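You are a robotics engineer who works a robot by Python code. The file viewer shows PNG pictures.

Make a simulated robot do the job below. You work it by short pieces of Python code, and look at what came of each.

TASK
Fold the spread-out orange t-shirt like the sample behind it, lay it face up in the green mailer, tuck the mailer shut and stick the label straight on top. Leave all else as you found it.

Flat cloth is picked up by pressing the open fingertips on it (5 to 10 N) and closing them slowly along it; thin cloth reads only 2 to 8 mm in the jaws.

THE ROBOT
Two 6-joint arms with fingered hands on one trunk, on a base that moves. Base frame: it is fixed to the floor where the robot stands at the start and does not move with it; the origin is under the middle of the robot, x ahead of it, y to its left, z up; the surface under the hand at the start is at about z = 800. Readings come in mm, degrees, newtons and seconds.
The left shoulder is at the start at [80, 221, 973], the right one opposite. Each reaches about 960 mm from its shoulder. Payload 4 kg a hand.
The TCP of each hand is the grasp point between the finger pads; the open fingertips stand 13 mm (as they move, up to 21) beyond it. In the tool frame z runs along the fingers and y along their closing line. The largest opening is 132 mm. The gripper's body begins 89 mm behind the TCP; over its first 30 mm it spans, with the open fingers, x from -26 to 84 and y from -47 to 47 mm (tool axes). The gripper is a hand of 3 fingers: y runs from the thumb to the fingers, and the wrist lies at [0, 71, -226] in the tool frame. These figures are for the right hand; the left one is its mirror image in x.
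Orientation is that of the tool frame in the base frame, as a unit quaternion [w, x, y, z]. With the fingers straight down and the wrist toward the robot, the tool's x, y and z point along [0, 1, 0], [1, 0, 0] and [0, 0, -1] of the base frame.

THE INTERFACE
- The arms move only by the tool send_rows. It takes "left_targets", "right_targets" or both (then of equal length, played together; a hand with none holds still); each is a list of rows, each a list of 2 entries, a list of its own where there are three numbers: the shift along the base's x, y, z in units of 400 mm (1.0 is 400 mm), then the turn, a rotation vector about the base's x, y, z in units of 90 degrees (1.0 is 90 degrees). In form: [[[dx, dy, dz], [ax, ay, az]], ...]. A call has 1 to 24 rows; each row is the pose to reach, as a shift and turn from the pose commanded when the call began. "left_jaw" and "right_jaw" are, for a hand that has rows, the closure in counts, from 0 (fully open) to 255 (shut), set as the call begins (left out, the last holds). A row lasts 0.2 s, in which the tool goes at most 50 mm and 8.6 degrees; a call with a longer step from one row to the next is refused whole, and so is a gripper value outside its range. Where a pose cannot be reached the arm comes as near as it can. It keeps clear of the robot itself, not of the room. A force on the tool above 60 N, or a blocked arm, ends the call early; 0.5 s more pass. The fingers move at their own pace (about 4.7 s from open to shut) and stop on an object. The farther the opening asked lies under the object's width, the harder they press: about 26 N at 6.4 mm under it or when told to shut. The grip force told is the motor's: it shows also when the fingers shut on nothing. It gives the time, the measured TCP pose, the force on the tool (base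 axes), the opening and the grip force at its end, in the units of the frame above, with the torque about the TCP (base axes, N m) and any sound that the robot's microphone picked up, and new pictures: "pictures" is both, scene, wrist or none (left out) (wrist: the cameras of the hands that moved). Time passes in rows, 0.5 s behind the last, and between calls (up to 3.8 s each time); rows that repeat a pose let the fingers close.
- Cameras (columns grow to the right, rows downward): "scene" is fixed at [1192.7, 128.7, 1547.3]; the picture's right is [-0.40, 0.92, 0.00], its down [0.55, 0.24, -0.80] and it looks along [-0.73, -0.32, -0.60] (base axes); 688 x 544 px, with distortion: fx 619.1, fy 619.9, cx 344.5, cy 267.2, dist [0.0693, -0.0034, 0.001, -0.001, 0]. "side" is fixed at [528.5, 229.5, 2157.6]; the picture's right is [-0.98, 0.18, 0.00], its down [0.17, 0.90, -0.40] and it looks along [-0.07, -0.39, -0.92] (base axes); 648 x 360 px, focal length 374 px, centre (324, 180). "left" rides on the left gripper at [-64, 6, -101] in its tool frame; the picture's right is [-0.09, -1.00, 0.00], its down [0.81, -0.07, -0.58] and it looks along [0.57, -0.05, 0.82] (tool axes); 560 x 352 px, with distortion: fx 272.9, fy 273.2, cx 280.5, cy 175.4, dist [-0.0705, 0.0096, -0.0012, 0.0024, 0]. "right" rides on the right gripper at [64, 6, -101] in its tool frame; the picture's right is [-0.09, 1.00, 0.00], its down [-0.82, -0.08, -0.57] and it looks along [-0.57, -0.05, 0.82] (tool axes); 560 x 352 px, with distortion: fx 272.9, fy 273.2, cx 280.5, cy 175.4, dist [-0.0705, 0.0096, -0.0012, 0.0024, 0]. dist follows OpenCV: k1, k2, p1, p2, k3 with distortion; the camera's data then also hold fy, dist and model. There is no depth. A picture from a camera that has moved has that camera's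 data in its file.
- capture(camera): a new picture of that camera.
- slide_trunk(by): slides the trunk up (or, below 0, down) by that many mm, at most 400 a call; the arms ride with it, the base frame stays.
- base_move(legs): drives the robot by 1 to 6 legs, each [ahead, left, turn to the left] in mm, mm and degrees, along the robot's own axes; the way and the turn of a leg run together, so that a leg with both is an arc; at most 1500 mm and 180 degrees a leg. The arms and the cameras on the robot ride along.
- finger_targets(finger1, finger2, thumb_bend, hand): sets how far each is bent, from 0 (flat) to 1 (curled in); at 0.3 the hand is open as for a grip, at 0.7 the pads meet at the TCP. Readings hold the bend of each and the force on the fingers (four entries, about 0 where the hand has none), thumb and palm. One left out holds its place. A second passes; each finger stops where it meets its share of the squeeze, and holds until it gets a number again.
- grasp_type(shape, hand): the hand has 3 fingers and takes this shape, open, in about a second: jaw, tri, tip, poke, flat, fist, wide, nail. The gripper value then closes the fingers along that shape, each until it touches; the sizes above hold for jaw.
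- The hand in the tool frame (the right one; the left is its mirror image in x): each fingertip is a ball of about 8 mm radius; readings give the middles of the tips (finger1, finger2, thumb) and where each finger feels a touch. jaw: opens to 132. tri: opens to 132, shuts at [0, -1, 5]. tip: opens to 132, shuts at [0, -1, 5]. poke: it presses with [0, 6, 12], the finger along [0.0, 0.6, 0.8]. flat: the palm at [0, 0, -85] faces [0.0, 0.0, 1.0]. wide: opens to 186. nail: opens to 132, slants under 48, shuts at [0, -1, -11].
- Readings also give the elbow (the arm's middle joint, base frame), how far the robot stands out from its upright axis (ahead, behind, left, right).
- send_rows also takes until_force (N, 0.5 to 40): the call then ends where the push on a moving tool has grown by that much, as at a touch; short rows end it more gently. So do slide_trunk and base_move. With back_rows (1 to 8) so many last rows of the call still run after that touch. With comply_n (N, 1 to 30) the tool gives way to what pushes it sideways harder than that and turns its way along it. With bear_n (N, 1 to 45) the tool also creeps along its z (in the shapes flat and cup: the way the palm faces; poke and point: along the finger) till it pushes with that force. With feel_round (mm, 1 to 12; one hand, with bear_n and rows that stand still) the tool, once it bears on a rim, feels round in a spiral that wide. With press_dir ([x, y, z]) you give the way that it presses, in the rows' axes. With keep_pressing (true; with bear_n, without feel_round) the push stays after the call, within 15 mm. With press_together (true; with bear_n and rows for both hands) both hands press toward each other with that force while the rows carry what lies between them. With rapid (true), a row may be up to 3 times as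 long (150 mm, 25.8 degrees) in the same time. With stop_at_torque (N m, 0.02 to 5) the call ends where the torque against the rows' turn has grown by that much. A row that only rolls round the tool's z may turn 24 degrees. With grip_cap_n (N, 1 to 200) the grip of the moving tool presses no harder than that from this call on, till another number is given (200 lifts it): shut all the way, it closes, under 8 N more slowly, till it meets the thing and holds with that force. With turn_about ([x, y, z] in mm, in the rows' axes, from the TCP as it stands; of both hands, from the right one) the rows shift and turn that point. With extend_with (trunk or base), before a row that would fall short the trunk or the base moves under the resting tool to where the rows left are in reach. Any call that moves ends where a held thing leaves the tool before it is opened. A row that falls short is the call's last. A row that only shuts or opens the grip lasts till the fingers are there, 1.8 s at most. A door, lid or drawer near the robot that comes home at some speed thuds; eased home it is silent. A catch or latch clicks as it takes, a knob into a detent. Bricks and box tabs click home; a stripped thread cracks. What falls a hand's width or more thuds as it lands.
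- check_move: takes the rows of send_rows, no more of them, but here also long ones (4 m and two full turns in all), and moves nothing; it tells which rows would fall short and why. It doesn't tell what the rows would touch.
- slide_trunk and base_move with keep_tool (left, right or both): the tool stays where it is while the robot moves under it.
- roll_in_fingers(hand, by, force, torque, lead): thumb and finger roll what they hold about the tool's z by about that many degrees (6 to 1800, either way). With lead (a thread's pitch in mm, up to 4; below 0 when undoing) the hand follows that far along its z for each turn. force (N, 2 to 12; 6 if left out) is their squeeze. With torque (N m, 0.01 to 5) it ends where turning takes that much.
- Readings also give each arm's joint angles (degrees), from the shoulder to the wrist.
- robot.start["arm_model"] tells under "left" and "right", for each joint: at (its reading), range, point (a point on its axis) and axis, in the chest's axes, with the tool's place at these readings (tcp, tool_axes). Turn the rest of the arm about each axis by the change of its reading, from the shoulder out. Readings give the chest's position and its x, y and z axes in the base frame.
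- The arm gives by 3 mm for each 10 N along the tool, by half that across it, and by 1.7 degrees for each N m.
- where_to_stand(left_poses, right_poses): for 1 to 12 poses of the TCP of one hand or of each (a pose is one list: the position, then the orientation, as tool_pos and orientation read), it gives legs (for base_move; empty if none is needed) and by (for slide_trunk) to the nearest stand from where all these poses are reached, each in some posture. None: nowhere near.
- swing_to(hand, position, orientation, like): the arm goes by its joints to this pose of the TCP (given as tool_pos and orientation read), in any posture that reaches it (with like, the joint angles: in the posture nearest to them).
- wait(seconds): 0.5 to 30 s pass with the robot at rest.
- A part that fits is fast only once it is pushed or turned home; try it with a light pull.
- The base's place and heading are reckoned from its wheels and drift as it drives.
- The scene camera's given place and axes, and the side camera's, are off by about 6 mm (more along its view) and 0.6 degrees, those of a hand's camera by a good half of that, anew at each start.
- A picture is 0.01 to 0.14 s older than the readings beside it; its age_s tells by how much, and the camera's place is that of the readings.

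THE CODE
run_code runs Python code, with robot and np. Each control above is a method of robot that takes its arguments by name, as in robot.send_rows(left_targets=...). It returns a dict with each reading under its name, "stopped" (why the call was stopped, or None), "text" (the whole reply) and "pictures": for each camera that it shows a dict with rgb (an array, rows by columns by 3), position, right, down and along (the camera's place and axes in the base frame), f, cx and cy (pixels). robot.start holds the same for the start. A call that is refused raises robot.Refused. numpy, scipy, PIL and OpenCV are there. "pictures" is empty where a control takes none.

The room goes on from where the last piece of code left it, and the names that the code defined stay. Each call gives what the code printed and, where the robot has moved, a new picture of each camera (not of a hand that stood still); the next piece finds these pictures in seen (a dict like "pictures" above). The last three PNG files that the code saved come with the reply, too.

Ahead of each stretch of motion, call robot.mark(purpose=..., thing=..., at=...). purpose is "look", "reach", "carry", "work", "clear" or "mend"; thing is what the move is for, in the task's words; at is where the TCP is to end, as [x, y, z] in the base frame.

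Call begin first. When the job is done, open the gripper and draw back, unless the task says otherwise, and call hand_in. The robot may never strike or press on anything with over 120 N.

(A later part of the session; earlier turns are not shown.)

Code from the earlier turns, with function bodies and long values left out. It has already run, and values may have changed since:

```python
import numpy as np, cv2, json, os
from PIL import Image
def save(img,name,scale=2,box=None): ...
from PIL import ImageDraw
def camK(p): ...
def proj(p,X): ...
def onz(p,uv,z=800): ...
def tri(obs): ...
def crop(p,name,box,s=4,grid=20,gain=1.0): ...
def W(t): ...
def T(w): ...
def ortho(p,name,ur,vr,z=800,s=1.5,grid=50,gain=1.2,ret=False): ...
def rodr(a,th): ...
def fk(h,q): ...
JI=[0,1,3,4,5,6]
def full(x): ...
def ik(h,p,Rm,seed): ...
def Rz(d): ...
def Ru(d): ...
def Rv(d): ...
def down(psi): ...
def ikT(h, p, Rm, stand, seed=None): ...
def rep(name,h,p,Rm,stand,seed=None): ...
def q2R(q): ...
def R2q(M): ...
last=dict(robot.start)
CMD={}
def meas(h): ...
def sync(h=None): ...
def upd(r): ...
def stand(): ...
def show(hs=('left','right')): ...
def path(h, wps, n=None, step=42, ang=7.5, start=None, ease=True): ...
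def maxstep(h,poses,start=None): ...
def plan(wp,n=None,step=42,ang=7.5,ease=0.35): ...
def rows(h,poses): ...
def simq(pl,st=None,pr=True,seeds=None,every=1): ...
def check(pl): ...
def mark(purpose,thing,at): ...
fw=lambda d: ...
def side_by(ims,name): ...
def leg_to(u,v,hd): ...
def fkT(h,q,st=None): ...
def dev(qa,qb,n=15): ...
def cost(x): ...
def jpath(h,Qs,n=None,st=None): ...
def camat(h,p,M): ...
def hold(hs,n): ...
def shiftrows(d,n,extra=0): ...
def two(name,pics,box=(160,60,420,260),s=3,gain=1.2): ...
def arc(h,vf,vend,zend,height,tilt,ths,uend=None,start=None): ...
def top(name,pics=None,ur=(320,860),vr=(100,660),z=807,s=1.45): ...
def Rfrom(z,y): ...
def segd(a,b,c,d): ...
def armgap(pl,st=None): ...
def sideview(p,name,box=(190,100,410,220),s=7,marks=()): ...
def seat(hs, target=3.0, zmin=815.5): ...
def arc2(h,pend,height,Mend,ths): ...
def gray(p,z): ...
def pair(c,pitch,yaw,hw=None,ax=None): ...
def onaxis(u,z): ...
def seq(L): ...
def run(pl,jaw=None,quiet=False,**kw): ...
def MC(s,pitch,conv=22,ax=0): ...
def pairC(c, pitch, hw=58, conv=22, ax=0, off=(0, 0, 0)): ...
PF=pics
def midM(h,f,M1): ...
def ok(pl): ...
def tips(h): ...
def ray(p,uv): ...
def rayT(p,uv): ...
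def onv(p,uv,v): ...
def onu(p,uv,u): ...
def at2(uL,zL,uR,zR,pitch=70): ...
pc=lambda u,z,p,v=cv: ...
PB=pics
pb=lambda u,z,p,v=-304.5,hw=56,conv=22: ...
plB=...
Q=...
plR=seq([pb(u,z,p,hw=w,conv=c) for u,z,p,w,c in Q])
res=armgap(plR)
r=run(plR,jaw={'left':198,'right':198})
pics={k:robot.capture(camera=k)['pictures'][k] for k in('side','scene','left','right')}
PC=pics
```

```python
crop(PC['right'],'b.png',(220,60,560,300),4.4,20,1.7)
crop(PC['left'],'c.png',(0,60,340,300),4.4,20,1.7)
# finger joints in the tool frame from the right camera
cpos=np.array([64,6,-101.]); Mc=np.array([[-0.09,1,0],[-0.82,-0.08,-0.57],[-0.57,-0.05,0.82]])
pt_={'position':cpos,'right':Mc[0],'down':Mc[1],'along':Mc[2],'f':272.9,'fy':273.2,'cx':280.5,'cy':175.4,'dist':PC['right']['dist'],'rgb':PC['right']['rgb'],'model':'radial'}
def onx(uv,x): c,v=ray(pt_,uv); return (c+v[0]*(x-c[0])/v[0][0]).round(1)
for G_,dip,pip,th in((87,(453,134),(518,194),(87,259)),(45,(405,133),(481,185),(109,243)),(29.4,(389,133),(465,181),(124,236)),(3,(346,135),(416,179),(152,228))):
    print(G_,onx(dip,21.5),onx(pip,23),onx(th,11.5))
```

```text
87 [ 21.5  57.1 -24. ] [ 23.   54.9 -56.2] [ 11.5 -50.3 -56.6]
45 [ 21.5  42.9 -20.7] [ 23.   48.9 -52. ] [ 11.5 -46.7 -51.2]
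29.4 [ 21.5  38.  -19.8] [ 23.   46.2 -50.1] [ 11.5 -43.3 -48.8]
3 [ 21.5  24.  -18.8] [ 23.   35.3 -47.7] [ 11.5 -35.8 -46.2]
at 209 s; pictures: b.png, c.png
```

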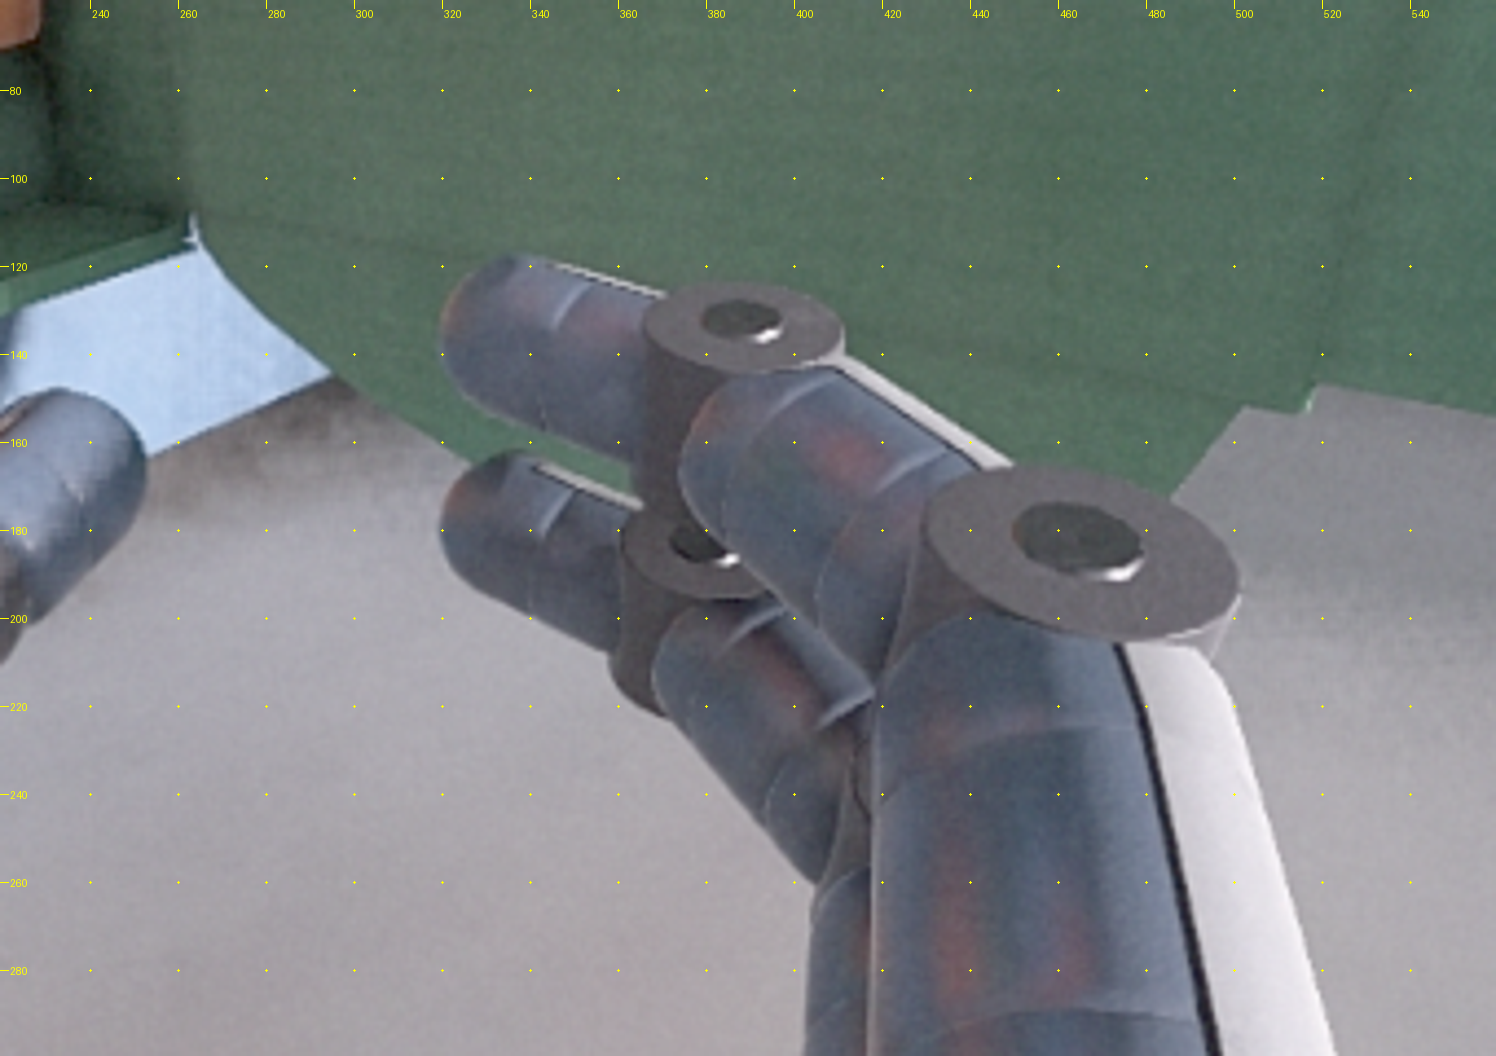

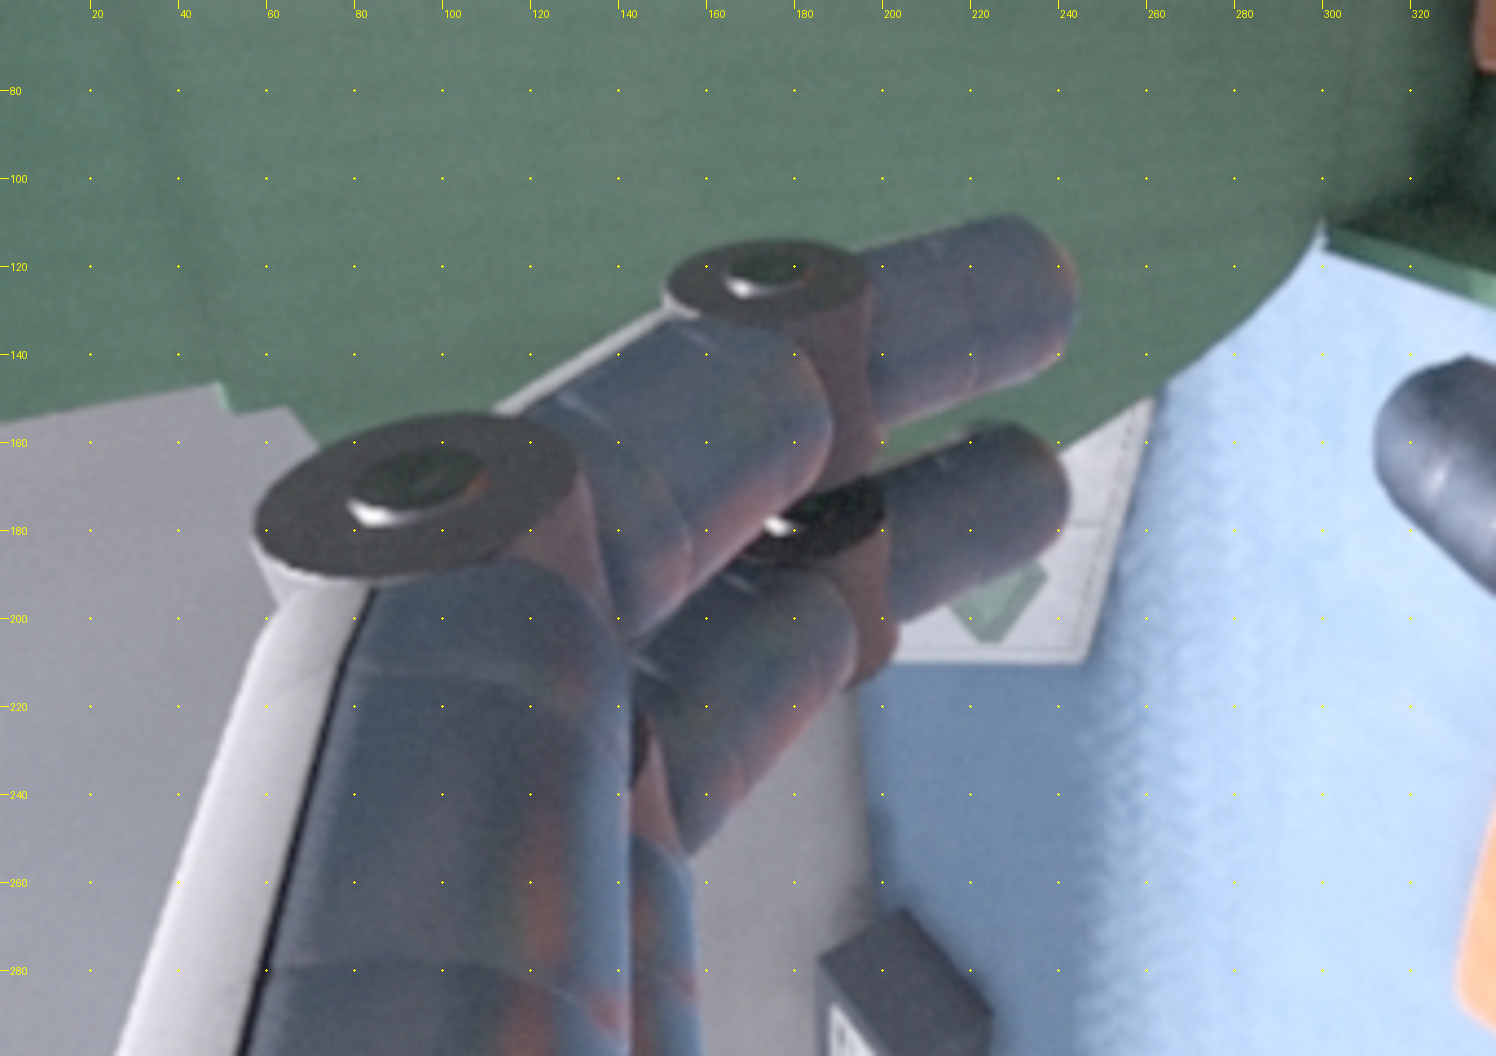

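```python
for nm,a,b,c in(('flap base',(74,37),(493,49),(49,146.5)),('lid corner',(75,46),(492,42),(52.5,153.5)),('wing root',(86,48),(482,43),(65,152))):
    X,e=tri([(PB['left'],a),(PB['right'],b),(PC['left'],c)]); print(nm,T(X).round(1),e)
for uu in(666,671,676):
    print(uu,'L',[onu(PC['left'],x,uu).round(0).tolist() for x in((49,146.5),(52.5,153.5),(65,152),(300.5,109))],'R',[onu(PC['right'],x,uu+3).round(0).tolist() for x in((519,146.5),(516,153.5),(502,152),(263.5,108))])
def front(p,u,vr=(-520,-90),zr=(840,1220),s=1.75,gain=1.7):
    vs=np.arange(vr[1],vr[0],-1/s); zs=np.arange(zr[1],zr[0],-1/s)
    uu=u(vs)[None,:] if callable(u) else u
    Gd=np.stack(np.broadcast_arrays(uu,vs[None,:],zs[:,None]),-1).astype(float)
    uv=proj(p,W(Gd)).astype(np.float32); img=cv2.remap(p['rgb'],uv[...,0],uv[...,1],cv2.INTER_CUBIC)
    im=Image.fromarray(np.clip((img/255.)**(1/gain)*255,0,255).astype(np.uint8)); d=ImageDraw.Draw(im)
    for z in range(int(np.ceil(zr[0]/20))*20,zr[1],20):
        y=(zr[1]-z)*s; d.text((2,y-5),str(z),fill=(255,255,0))
        for v in range(int(np.ceil(vr[0]/20))*20,vr[1],20): x=(vr[1]-v)*s; d.ellipse([x-1,y-1,x+1,y+1],fill=(255,255,0))
    for v in range(int(np.ceil(vr[0]/40))*40,vr[1],40): d.text(((vr[1]-v)*s-10,2),str(v),fill=(255,255,0))
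    return im
side_by([front(PB['left'],670),front(PB['right'],672)],'a.png')
side_by([front(PC['scene'],663,gain=1.3),front(PC['right'],674)],'b.png')
```

```text
flap base [ 664.9 -175.7 1122.9] [0.3, 0.8, 0.5]
lid corner [ 667.1 -170.2 1122.1] [0.3, 0.5, 0.2]
wing root [ 666.1 -169.9 1115.5] [0.2, 0.5, 0.4]
666 L [[666.0, -176.0, 1123.0], [666.0, -171.0, 1122.0], [666.0, -170.0, 1115.0], [666.0, -170.0, 870.0]] R [[669.0, -430.0, 1123.0], [669.0, -435.0, 1123.0], [669.0, -436.0, 1115.0], [669.0, -435.0, 873.0]]
671 L [[671.0, -174.0, 1123.0], [671.0, -169.0, 1122.0], [671.0, -168.0, 1115.0], [671.0, -168.0, 864.0]] R [[674.0, -432.0, 1123.0], [674.0, -437.0, 1122.0], [674.0, -438.0, 1115.0], [674.0, -437.0, 867.0]]
676 L [[676.0, -172.0, 1122.0], [676.0, -167.0, 1121.0], [676.0, -166.0, 1114.0], [676.0, -166.0, 857.0]] R [[679.0, -434.0, 1122.0], [679.0, -439.0, 1122.0], [679.0, -440.0, 1114.0], [679.0, -439.0, 861.0]]
at 209 s; pictures: a.png, b.png
```

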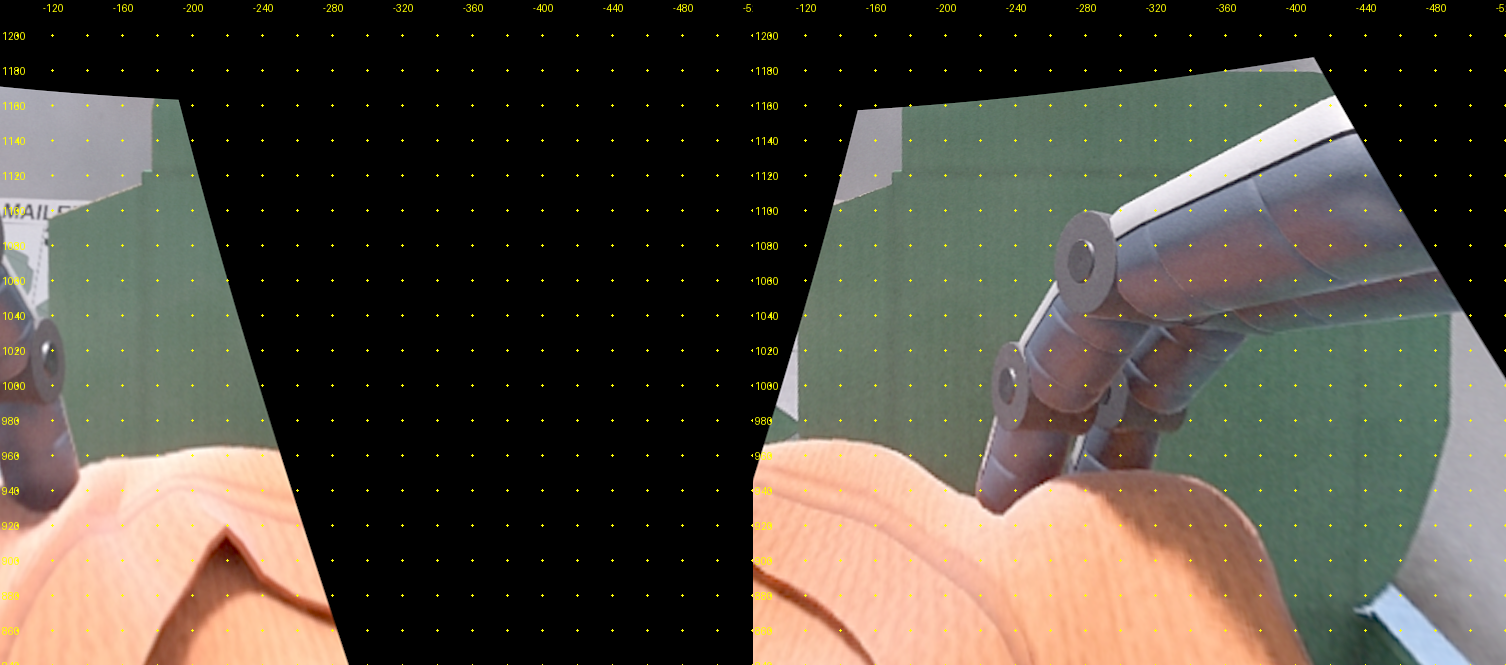

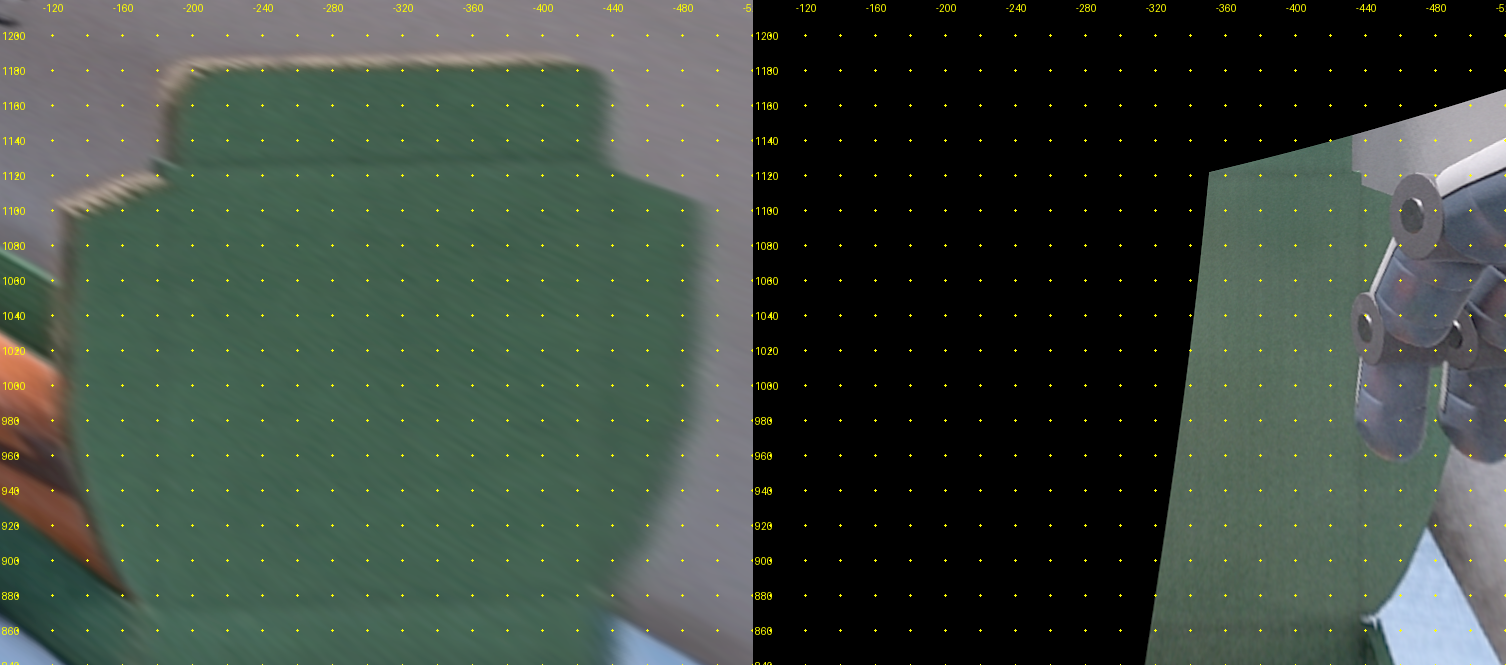

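```python
GG=[0,29,45,87,132]
def handpts(h,G):
    f=lambda *v: np.interp(G,GG,v); sx=1 if h=='right' else -1
    tip=np.array([0,G/2+8,5]); dip=np.array([0,f(23,38,43,57,70),f(-19,-20,-21,-24,-26)]); pip=np.array([0,f(34,46,49,55,60),f(-47,-50,-52,-56,-58)]); base=np.array([0,20,-100])
    tt=np.array([0,-(G/2+9),4]); tk=np.array([0,f(-35,-43,-47,-52,-58),f(-46,-49,-51,-57,-60)]); tb=np.array([0,-24,-100])
    out=[]
    def cap(a,b,r1,r2,nm,n=5):
        for t in np.linspace(0,1,n): out.append((a+(b-a)*t,r1+(r2-r1)*t,nm))
    for x,nm in((12*sx,'f1'),(-12*sx,'f2')):
        o=np.array([x,0,0]); cap(tip+o,dip+o,8,9.5,nm+'d'); cap(dip+o,pip+o,10,11,nm+'m'); cap(pip+o,base+o,11,11,nm+'p',6)
    cap(tt,tk,8,11.5,'td',9); cap(tk,tb,11.5,11.5,'tp',6)
    for y in(-18,0,18): out.append((np.array([0,y,-115.]),31,'body'))
    cap(np.array([0,20,-140.]),np.array([0,58,-195.]),36,38,'neck',4)
    cap(np.array([30.*sx,6,-110]),np.array([68.*sx,6,-104]),8,18,'cam',3)
    out.append((np.array([0,71,-226.]),62,'wrist'))
    return np.array([o[0] for o in out],float),np.array([o[1] for o in out]),[o[2] for o in out]
# mailer frame: origin at the middle of the hinge, x toward the robot's far side (+u), y left
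BX=np.array([669.3,-303.5,0]); BA=0.9; MBX=Rz(BA)
def inbox(P): return (np.asarray(P,float)-BX)@MBX
def ofbox(P): return np.asarray(P,float)@MBX.T+BX
def dbox(P,lo,hi):
    d=np.maximum(np.array(lo)-P,P-np.array(hi)); return np.linalg.norm(np.maximum(d,0),axis=1)+np.minimum(d.max(1),0)
def walls(P):
    B=inbox(P)
    return {'Lw':dbox(B,(-257,136,800),(3,145,865)),'Rw':dbox(B,(-257,-145,800),(3,-136,865)),'front':dbox(B,(-257,-145,800),(-254,145,865)),'back':dbox(B,(0,-145,800),(3,145,867)),'floor':P[:,2]-804,'room':P[:,1]+570}
def clear(h,p,M,G,fn=walls,top=3):
    Pt,Rr_,N=handpts(h,G); Pw=p+Pt@M.T; out=[]
    for k,d in fn(Pw).items():
        d=d-Rr_; i=int(d.argmin()); out.append((round(float(d[i]),1),k,N[i]))
    return sorted(out)[:top]
def thumbpose(X,pitch,lean,yaw,G=45):
    M=Rz(yaw)@Ru(-lean)@Rv(-pitch)@down(0); return np.array(X,float)-M@[0,-(G/2+9),4],M
for pitch,lean,yaw in((38,20,4),(38,25,2),(32,25,4),(30,30,4),(42,22,2)):
    p,M=thumbpose((488,-427,814),pitch,lean,yaw); Pt,Rr_,N=handpts('right',45); Pw=p+Pt@M.T
    print(pitch,lean,yaw,clear('right',p,M,45,top=4),'low of cam/fingers',[round(min(Pw[i,2]-Rr_[i] for i in range(len(N)) if N[i].startswith(k))) for k in('cam','f1','f2')],'wallclear',[round(min(walls(Pw)['Rw'][i]-Rr_[i] for i in range(len(N)) if N[i].startswith(k)),1) for k in('f2','td','tp')])
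    rep('mend','right',p,M,stand(),np.array(last['right_joint angles'],float))
```

```text
38 20 4 [(2.0, 'floor', 'td'), (7.4, 'Rw', 'td'), (7.5, 'front', 'tp'), (125.9, 'back', 'f2d')] low of cam/fingers [874, 837, 845] wallclear [np.float64(11.5), np.float64(7.4), np.float64(12.9)]
mend      r q [-10   5  65 -20 -75  13] err 0 marg 40 elb [ 119 -405 1197] wr [ 421 -348 1043]
38 25 2 [(2.0, 'floor', 'td'), (7.4, 'Rw', 'td'), (7.4, 'front', 'tp'), (125.8, 'back', 'f2d')] low of cam/fingers [865, 835, 845] wallclear [np.float64(13.2), np.float64(7.4), np.float64(17.3)]
mend      r q [-14   7  61 -25 -77  20] err 0 marg 38 elb [ 130 -398 1200] wr [ 424 -326 1035]
32 25 4 [(2.0, 'floor', 'td'), (7.4, 'Rw', 'td'), (13.3, 'front', 'tp'), (122.3, 'back', 'f2d')] low of cam/fingers [868, 830, 840] wallclear [np.float64(12.9), np.float64(7.4), np.float64(17.8)]
mend      r q [-13  10  57 -23 -81  17] err 0 marg 34 elb [ 152 -394 1205] wr [ 446 -325 1040]
30 30 4 [(2.0, 'floor', 'td'), (7.4, 'Rw', 'td'), (15.0, 'front', 'tp'), (121.4, 'back', 'f2d')] low of cam/fingers [859, 826, 838] wallclear [np.float64(15.0), np.float64(7.4), np.float64(21.6)]
mend      r q [-16  14  51 -27 -83  22] err 0 marg 32 elb [ 172 -384 1212] wr [ 453 -304 1031]
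42 22 2 [(2.0, 'floor', 'td'), (2.5, 'front', 'tp'), (7.4, 'Rw', 'td'), (128.6, 'back', 'f2d')] low of cam/fingers [868, 839, 848] wallclear [np.float64(12.4), np.float64(7.4), np.float64(14.4)]
mend      r q [-12   3  65 -23 -72  18] err 0 marg 43 elb [ 109 -405 1195] wr [ 407 -340 1036]
at 209 s; pictures: none, as the robot has not moved
```

```python
HZ=867.5; LS=254.5; LW=132; TK=3.5
WPOLY=np.array([(0,1),(15,17),(24,32),(34,52),(46,80),(54,112),(54,227.5),(0,247.5)],float)
def dpoly(Q,Pg):
    A=Pg;B=np.roll(Pg,-1,0);E=B-A;D=Q[:,None]-A[None]
    t=np.clip((D*E).sum(-1)/(E*E).sum(-1),0,1); d=np.linalg.norm(D-t[...,None]*E,axis=-1).min(1)
    cr=E[None,:,0]*D[...,1]-E[None,:,1]*D[...,0]; ins=(cr>=0).all(1)|(cr<=0).all(1)
    return np.where(ins,0,d)
def lidM(phi):
    f=np.radians(phi); return MBX@np.array([[-np.cos(f),0,np.sin(f)],[0,1,0],[-np.sin(f),0,-np.cos(f)]]).T   # columns s,y,b
def tolid(P,phi): return (np.asarray(P,float)-BX-[0,0,HZ])@lidM(phi)
def oflid(L,phi): return np.asarray(L,float)@lidM(phi).T+BX+[0,0,HZ]
def plate(Q,n,Pg): return np.hypot(dpoly(Q,Pg),np.maximum(np.maximum(n,-TK-n),0))
def lidfn(phi,thL,thR,gam):
    def fn(P):
        L=tolid(P,phi); s,y,b=L.T; out=walls(P); del out['floor']
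        out['table']=np.where(P[:,0]>325,P[:,2]-801,200)
        out['lid']=plate(np.c_[s,y],b,np.array([(0,-LW),(LS,-LW),(LS,LW),(0,LW)],float))
        g=np.radians(gam); out['flap']=plate(np.c_[(s-LS)*np.cos(g)+b*np.sin(g),y],-(s-LS)*np.sin(g)+b*np.cos(g),np.array([(0,-128),(50,-128),(58,-118),(58,118),(50,128),(0,128)],float))
        for nm,sg,th in(('Lwing',1,thL),('Rwing',-1,thR)):
            t=np.radians(th); a=sg*y-LW
            out[nm]=plate(np.c_[a*np.cos(t)+b*np.sin(t),s],-a*np.sin(t)+b*np.cos(t),WPOLY)
        return out
    return fn
SG={'left':1,'right':-1}
def asb(h,X,phi): s,y,b=tolid(X,phi); return np.array([SG[h]*y-LW,b,s])
def ofasb(h,a,b,s,phi): return oflid([s,SG[h]*(a+LW),b],phi)
def forkpose(h,th,psi,pitch,lean,G,r=39,s=213,gap=0,phi=90):
    sg=SG[h]; t=np.radians(th); o=8+TK+gap
    X=ofasb(h,r*np.cos(t)+o*np.sin(t),r*np.sin(t)-o*np.cos(t),s,phi)
    M=MBX@Rv(-pitch)@Ru(sg*lean)@down(sg*psi)
    return X-M@[12*sg,G/2+8,5],M      # finger 2 (away from the camera) pushes
def parts(h,p,M,G,phi):
    sg=SG[h]; return {k:asb(h,p+M@np.array(v,float),phi).round().astype(int).tolist() for k,v in(('f2',(12*sg,G/2+8,5)),('f1',(-12*sg,G/2+8,5)),('th',(0,-G/2-9,4)))}
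st=stand(); print(st)
for pitch,lean,G in((25,12,32),(32,12,32)):
    print('pitch',pitch,'lean',lean)
    q={h:np.array(last[h+'_joint angles'],float) for h in SG}
    for th,psi,gap,r_ in((0,42,4,38),(0,52,0,38),(30,72,0,39),(60,92,0,40),(95,100,0,41),(120,105,0,41)):
        for h in('right','left'):
            p,M=forkpose(h,th,psi,pitch,lean,G,r=r_,gap=gap)
            q[h],e,m,pts=ikT(h,p,M,st,q[h])
            if h=='right': print(th,psi,parts(h,p,M,G,90),clear(h,p,M,G,lidfn(90,th,th,0),4))
            print('    ',h[0],q[h][JI].round().astype(int),'e%.0f m%.0f'%(e,m),'wr',pts[5].round().astype(int))
```

```text
(np.float64(-29.130062157188533), np.float64(-197.08282951605088), np.float64(0.22845598537236558), np.float64(594.3999999999999))
pitch 25 lean 12
0 42 {'f2': [38, -16, 213], 'f1': [21, -32, 216], 'th': [-3, 7, 194]} [(-11.9, 'flap', 'cam'), (-1.0, 'lid', 'td'), (-0.4, 'Rwing', 'td'), (59.8, 'room', 'wrist')]
     r [   3   33   69   15 -107   42] e0 m8 wr [ 628 -448 1307]
     l [-18  38  60  16 -98  63] e0 m17 wr [ 624 -160 1307]
0 52 {'f2': [38, -12, 213], 'f1': [24, -30, 218], 'th': [-7, 4, 196]} [(-7.3, 'flap', 'cam'), (-4.4, 'lid', 'td'), (-2.9, 'Rwing', 'f2d'), (52.7, 'room', 'wrist')]
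     r [   4   31   71   20 -103   50] e0 m12 wr [ 620 -455 1307]
     l [-18  36  64  19 -93  71] e0 m22 wr [ 615 -153 1307]
30 72 {'f2': [40, 10, 213], 'f1': [32, -12, 221], 'th': [-10, 9, 203]} [(-2.0, 'Rwing', 'f2d'), (0.9, 'lid', 'td'), (3.0, 'flap', 'cam'), (39.6, 'room', 'wrist')]
     r [  6  26  80  27 -96  66] e0 m19 wr [ 587 -468 1304]
     l [-17  29  74  21 -84  87] e0 m31 wr [ 582 -141 1304]
60 92 {'f2': [30, 29, 213], 'f1': [31, 7, 223], 'th': [-18, 13, 211]} [(-0.0, 'Rwing', 'f2d'), (4.6, 'lid', 'td'), (11.0, 'flap', 'cam'), (42.4, 'room', 'wrist')]
     r [  6  20  87  31 -85  83] e0 m30 wr [ 553 -465 1298]
     l [-19  24  82  19 -73 105] e0 m42 wr [ 548 -145 1298]
95 100 {'f2': [8, 42, 213], 'f1': [12, 21, 224], 'th': [-37, 20, 214]} [(-0.0, 'Rwing', 'f2d'), (11.8, 'lid', 'td'), (15.4, 'flap', 'cam'), (63.2, 'room', 'wrist')]
     r [  3  17  92  30 -80  91] e0 m35 wr [ 533 -445 1296]
     l [-22  22  84  15 -68 115] e0 m47 wr [ 529 -167 1296]
120 105 {'f2': [-11, 41, 213], 'f1': [-4, 21, 224], 'th': [-54, 16, 216]} [(-5.0, 'Rwing', 'f1d'), (7.8, 'lid', 'td'), (16.7, 'flap', 'cam'), (81.4, 'room', 'wrist')]
     r [  1  16  92  29 -76  97] e0 m39 wr [ 530 -426 1294]
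     l [-24  23  83  12 -64 121] e0 m51 wr [ 526 -185 1294]
pitch 32 lean 12
0 42 {'f2': [38, -16, 213], 'f1': [21, -31, 218], 'th': [-3, 4, 191]} [(-18.0, 'flap', 'cam'), (-3.5, 'lid', 'td'), (-2.6, 'Rwing', 'td'), (59.4, 'room', 'wrist')]
     r [   3   28   75   16 -102   40] e0 m13 wr [ 601 -449 1298]
     l [-19  33  68  14 -93  62] e0 m22 wr [ 597 -161 1298]
0 52 {'f2': [38, -12, 213], 'f1': [24, -29, 220], 'th': [-7, 2, 195]} [(-10.3, 'flap', 'cam'), (-6.5, 'lid', 'td'), (-5.4, 'Rwing', 'f2d'), (52.3, 'room', 'wrist')]
     r [  4  27  77  20 -98  48] e0 m17 wr [ 593 -456 1297]
     l [-19  31  71  16 -88  70] e0 m27 wr [ 588 -154 1297]
30 72 {'f2': [40, 10, 213], 'f1': [32, -11, 224], 'th': [-10, 8, 203]} [(-4.0, 'Rwing', 'f2d'), (-0.3, 'lid', 'td'), (3.0, 'flap', 'cam'), (39.2, 'room', 'wrist')]
     r [  6  21  85  28 -90  63] e0 m25 wr [ 560 -469 1293]
     l [-18  25  80  19 -79  85] e0 m36 wr [ 555 -142 1293]
60 92 {'f2': [30, 29, 213], 'f1': [31, 9, 226], 'th': [-18, 12, 213]} [(-0.5, 'Rwing', 'f2d'), (4.4, 'lid', 'td'), (17.1, 'flap', 'cam'), (42.0, 'room', 'wrist')]
     r [  6  16  91  32 -79  79] e0 m36 wr [ 527 -466 1286]
     l [-20  20  86  17 -67 103] e0 m48 wr [ 522 -146 1286]
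95 100 {'f2': [8, 42, 213], 'f1': [12, 22, 226], 'th': [-37, 20, 216]} [(-0.0, 'Rwing', 'f2d'), (12.0, 'lid', 'td'), (25.9, 'flap', 'td'), (62.8, 'room', 'wrist')]
     r [  4  13  95  31 -74  87] e0 m41 wr [ 508 -445 1282]
     l [-23  18  88  13 -61 113] e0 m54 wr [ 504 -167 1282]
120 105 {'f2': [-11, 41, 213], 'f1': [-4, 22, 226], 'th': [-54, 16, 219]} [(-4.2, 'Rwing', 'f1d'), (8.3, 'lid', 'td'), (20.6, 'flap', 'td'), (81.0, 'room', 'wrist')]
     r [  1  12  96  30 -69  93] e0 m46 wr [ 505 -427 1280]
     l [-25  19  86  10 -57 120] e0 m52 wr [ 501 -185 1280]
at 209 s; pictures: none, as the robot has not moved
```

```python
def forkin(h,th,psi,pitch,lean,G,r=39,s=213,gap=0,phi=90):
    sg=SG[h]; t=np.radians(th); o=8+TK+gap
    X=ofasb(h,r*np.cos(t)+o*np.sin(t),r*np.sin(t)-o*np.cos(t),s,phi)
    M=MBX@Rv(-pitch-(90-phi))@Ru(-sg*lean)@down(-sg*psi)
    return X-M@[0,-G/2-9,4],M      # the thumb pushes
for pitch,lean,G in((5,14,32),(12,14,32)):
    print('pitch',pitch,'lean',lean)
    q={'left':full([-18,30,70,16,-90,-100]),'right':full([3,30,70,15,-90,-130])}
    for th,psi,gap,r_ in((0,140,4,38),(0,130,0,38),(30,107,0,39),(60,86,0,40),(95,80,0,38),(120,78,0,38)):
        for h in('right','left'):
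            p,M=forkin(h,th,psi,pitch,lean,G,r=r_,gap=gap)
            q[h],e,m,pts=ikT(h,p,M,st,q[h])
            if h=='right': print(th,psi,parts(h,p,M,G,90),clear(h,p,M,G,lidfn(90,th,th,0),4))
            print('    ',h[0],q[h][JI].round().astype(int),'e%.0f m%.0f'%(e,m),'wr',pts[5].round().astype(int))
```

```text
pitch 5 lean 14
0 140 {'f2': [-2, 15, 219], 'f1': [16, 30, 213], 'th': [38, -16, 213]} [(4.0, 'Rwing', 'td'), (7.0, 'lid', 'f2d'), (20.2, 'room', 'cam'), (20.3, 'flap', 'f2m')]
     r [   6   27   79   -9  -70 -142] e0 m30 wr [ 594 -471 1311]
     l [ -17   30   74  -23  -75 -118] e0 m40 wr [ 588 -139 1311]
0 130 {'f2': [-6, 12, 221], 'f1': [9, 30, 216], 'th': [38, -12, 213]} [(0.0, 'Rwing', 'td'), (3.6, 'lid', 'f2d'), (14.6, 'flap', 'f2m'), (31.9, 'room', 'cam')]
     r [   5   28   77  -15  -75 -131] e0 m40 wr [ 601 -459 1315]
     l [ -18   32   71  -26  -81 -108] e0 m34 wr [ 596 -150 1315]
30 107 {'f2': [-10, 13, 224], 'f1': [-3, 36, 220], 'th': [40, 10, 213]} [(0.0, 'Rwing', 'td'), (5.4, 'lid', 'f2d'), (10.4, 'flap', 'f2m'), (41.4, 'room', 'body')]
     r [   3   30   75  -23  -88 -111] e0 m27 wr [ 613 -443 1322]
     l [-19  35  67 -28 -95 -89] e0 m20 wr [ 608 -166 1322]
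60 86 {'f2': [-17, 14, 225], 'f1': [-19, 38, 223], 'th': [30, 29, 213]} [(-0.0, 'Rwing', 'td'), (5.9, 'lid', 'f2m'), (6.0, 'flap', 'f2m'), (50.9, 'room', 'body')]
     r [   1   33   72  -26 -101  -93] e0 m14 wr [ 627 -429 1326]
     l [ -20   39   61  -26 -106  -71] e0 m9 wr [ 624 -179 1326]
95 80 {'f2': [-37, 19, 225], 'f1': [-41, 43, 224], 'th': [8, 39, 213]} [(0.0, 'Rwing', 'td'), (9.4, 'flap', 'f2m'), (9.4, 'lid', 'f2m'), (72.5, 'room', 'body')]
     r [  -1   33   72  -26 -105  -87] e0 m10 wr [ 627 -408 1327]
     l [ -22   41   59  -24 -110  -64] e0 m5 wr [ 624 -200 1327]
120 78 {'f2': [-53, 18, 225], 'f1': [-58, 41, 224], 'th': [-9, 39, 213]} [(-0.0, 'Rwing', 'td'), (7.0, 'lid', 'f2m'), (7.1, 'flap', 'f2m'), (89.7, 'room', 'body')]
     r [  -2   34   71  -26 -107  -84] e0 m8 wr [ 630 -392 1327]
     l [ -23   43   55  -23 -110  -60] e0 m5 wr [ 628 -216 1327]
pitch 12 lean 14
0 140 {'f2': [-2, 16, 215], 'f1': [16, 30, 208], 'th': [38, -16, 213]} [(4.0, 'Rwing', 'td'), (7.5, 'lid', 'f2d'), (20.1, 'room', 'cam'), (25.7, 'flap', 'f2m')]
     r [   6   23   84   -9  -64 -141] e0 m31 wr [ 566 -471 1298]
     l [ -18   26   79  -26  -70 -115] e0 m45 wr [ 561 -139 1298]
0 130 {'f2': [-6, 12, 218], 'f1': [9, 30, 211], 'th': [38, -12, 213]} [(-0.5, 'Rwing', 'td'), (4.4, 'lid', 'f2d'), (19.9, 'flap', 'f2m'), (31.8, 'room', 'cam')]
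     r [   5   24   83  -15  -69 -130] e0 m42 wr [ 573 -459 1303]
     l [ -19   27   77  -29  -76 -105] e0 m39 wr [ 568 -151 1303]
30 107 {'f2': [-10, 15, 223], 'f1': [-3, 37, 217], 'th': [40, 10, 213]} [(0.0, 'Rwing', 'td'), (6.7, 'lid', 'f2d'), (15.2, 'flap', 'f2m'), (41.1, 'room', 'body')]
     r [   3   25   82  -23  -83 -109] e0 m32 wr [ 584 -443 1314]
     l [-20  30  74 -31 -91 -87] e0 m24 wr [ 579 -167 1314]
60 86 {'f2': [-17, 16, 227], 'f1': [-19, 40, 222], 'th': [30, 29, 213]} [(-0.0, 'Rwing', 'td'), (8.1, 'lid', 'f2d'), (10.9, 'flap', 'f2m'), (50.7, 'room', 'body')]
     r [  1  28  80 -26 -97 -91] e0 m18 wr [ 598 -429 1322]
     l [ -21   34   70  -28 -104  -69] e0 m11 wr [ 594 -180 1322]
95 80 {'f2': [-37, 21, 227], 'f1': [-41, 44, 223], 'th': [8, 39, 213]} [(0.0, 'Rwing', 'td'), (13.1, 'lid', 'f2d'), (14.4, 'flap', 'f2m'), (72.3, 'room', 'body')]
     r [  -1   28   80  -26 -102  -85] e0 m13 wr [ 597 -409 1324]
     l [ -23   35   68  -26 -107  -62] e0 m8 wr [ 594 -200 1324]
120 78 {'f2': [-53, 19, 227], 'f1': [-58, 43, 224], 'th': [-9, 39, 213]} [(-0.0, 'Rwing', 'td'), (11.3, 'lid', 'f2d'), (12.1, 'flap', 'f2m'), (89.4, 'room', 'body')]
     r [  -2   28   79  -26 -104  -82] e0 m11 wr [ 600 -392 1325]
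     l [ -24   37   65  -25 -108  -58] e0 m7 wr [ 598 -217 1325]
at 209 s; pictures: none, as the robot has not moved
```

```python
sync()
tp=lambda X: thumbpose(X,36,18,3)
M0=CMD['right'][1]
w1=tp((494,-427,900)); w2=tp((490,-429,816))
plM=plan({'right':[w1,w2]},n=9)
print([clear('right',p,M,45,top=1)[0] for p,M in plM['right']])
push=[tp(x) for x in((490,-428,815),(490.5,-420,815),(491,-409,815),(492,-399,815),(492,-393,815),(492,-392,815))]
plM['right']+=push
res=armgap(plM); assert ok(plM)
mark('mend','t-shirt: tuck the hem corner in',push[-1][0])
r=run(plM,jaw={'right':168})
print(tips('right').round(1))
pics={k:robot.capture(camera=k)['pictures'][k] for k in('side','scene','left','right')}
crop(pics['right'],'b.png',(0,0,560,352),2.4,0,1.4)
crop(pics['scene'],'c.png',(150,100,340,300),5,0,1.2)
```

```text
[(76.6, 'room', 'wrist'), (89.1, 'room', 'wrist'), (101.5, 'Rw', 'td'), (72.1, 'Rw', 'td'), (41.0, 'Rw', 'td'), (13.4, 'Rw', 'td'), (5.9, 'Rw', 'td'), (5.5, 'Rw', 'td'), (4.0, 'floor', 'td')]
arm gap [57 60 70 66 39 34 44 55 66 65 60 52 45 42 41] {'right': 'err 0 marg 11 low 1049'}
right p [ 514.1 -384.2  835.6] y [0.8  0.22 0.56] z [ 0.6  -0.22 -0.77] F [-0.7  0.6 -0.2] gap 45.3 gf 0.2 q [-14   8  62 -17 -78  17]
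stopped: None | clock 212.1 | stand [-2.910e+01 -1.968e+02  2.000e-01  5.944e+02]
[[ 542.1 -366.7  845.2]
 [ 541.5 -390.2  852.4]
 [ 492.  -392.4  814.8]]
at 212 s; pictures: scene, right, side, b.png, c.png
```

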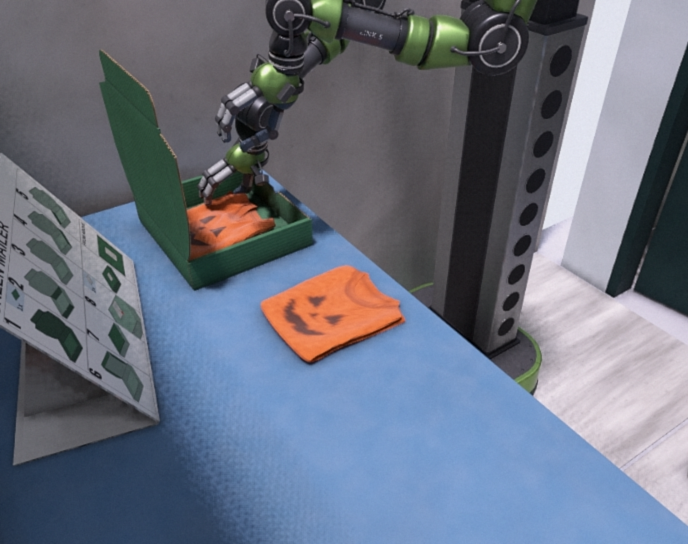

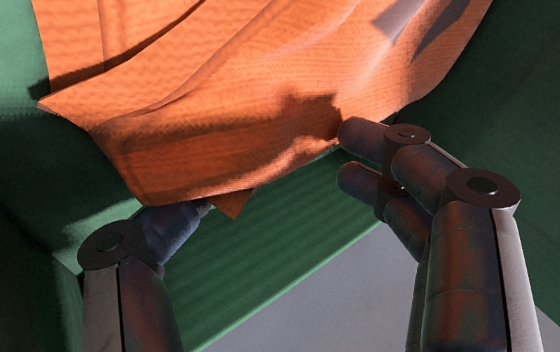

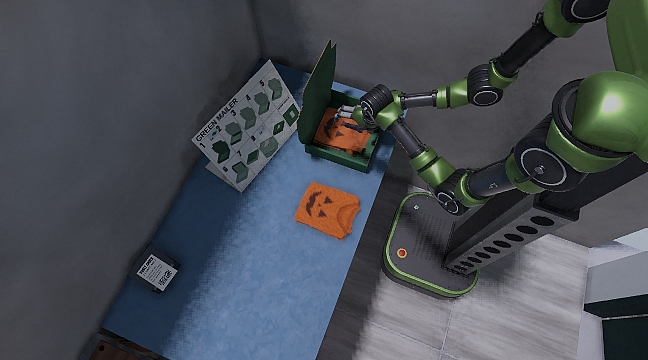

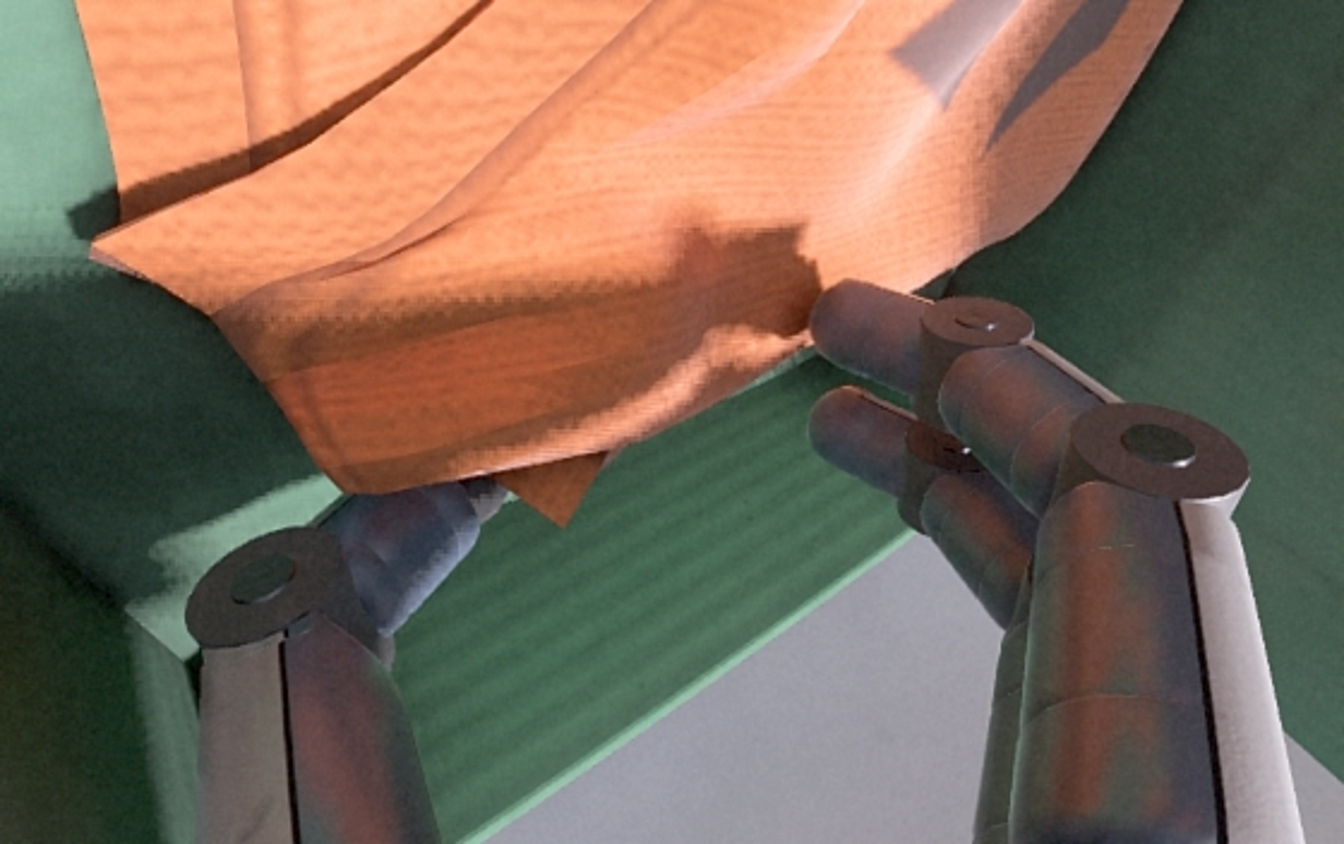

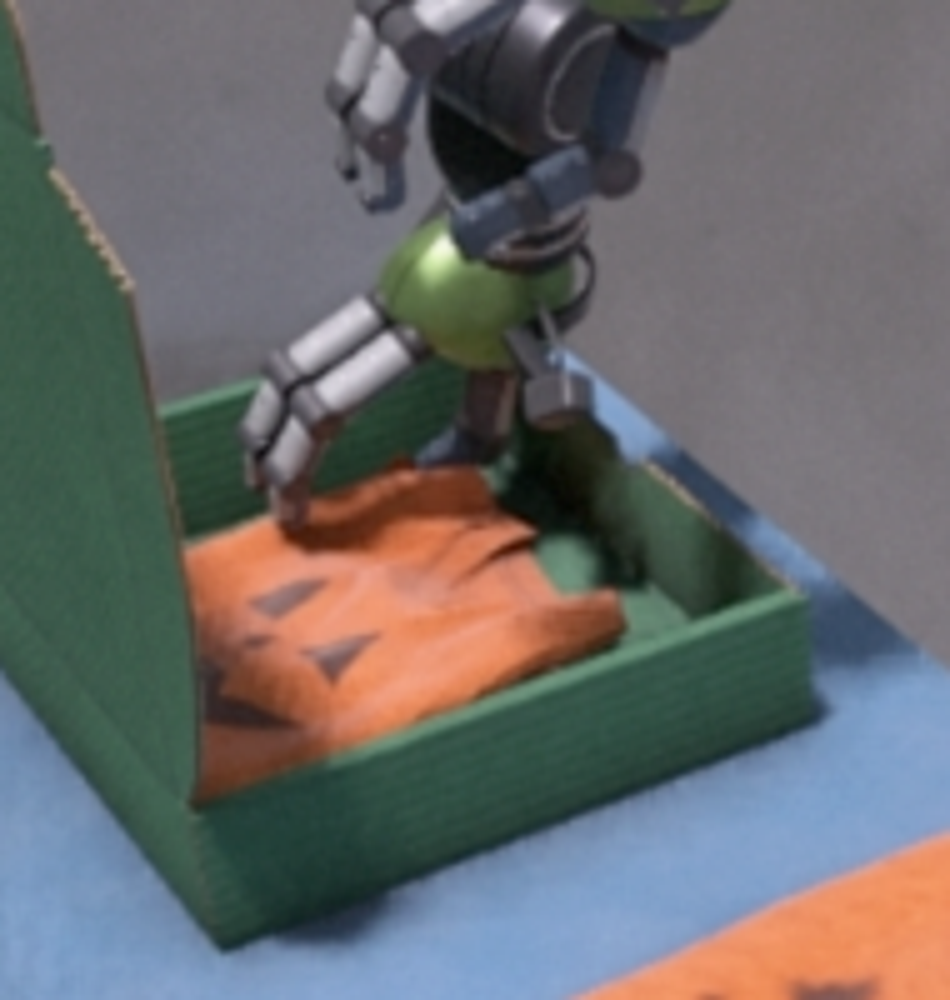

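```python
crop(pics['scene'],'c.png',(205,170,265,220),16,10,1.5)
crop(pics['side'],'a.png',(305,95,385,165),12,10,1.7)
for vv in(-398,-402,-406,-410,-415): print(vv,onv(pics['right'],(235.5,219),vv).round(0),onv(pics['right'],(252,189),vv).round(0))
# calibrate the scene ray on the thumb's knuckle and on the shoulder corner
X,e=tri([(pics['right'],(235.5,219)),(pics['scene'],(231,192))]); print(T(X).round(1),e)
X,e=tri([(pics['right'],(143,205)),(pics['scene'],(246,194))]); print('shoulder',T(X).round(1),e)
print('thumb tip px',proj(pics['right'],W(tips('right')[2])).round(),proj(pics['scene'],W(tips('right'))).round())
```

```text
-398 [ 487. -398.  842.] [ 501. -398.  832.]
-402 [ 488. -402.  840.] [ 503. -402.  829.]
-406 [ 489. -406.  838.] [ 505. -406.  827.]
-410 [ 491. -410.  835.] [ 507. -410.  824.]
-415 [ 492. -415.  833.] [ 509. -415.  821.]
[ 476.8 -369.3  860.2] [2.0, 2.0]
shoulder [ 455.7 -339.5  864.5] [0.4, 0.4]
thumb tip px [216. 164.] [[205. 208.]
 [200. 201.]
 [223. 208.]]
at 212 s; pictures: c.png, a.png
```

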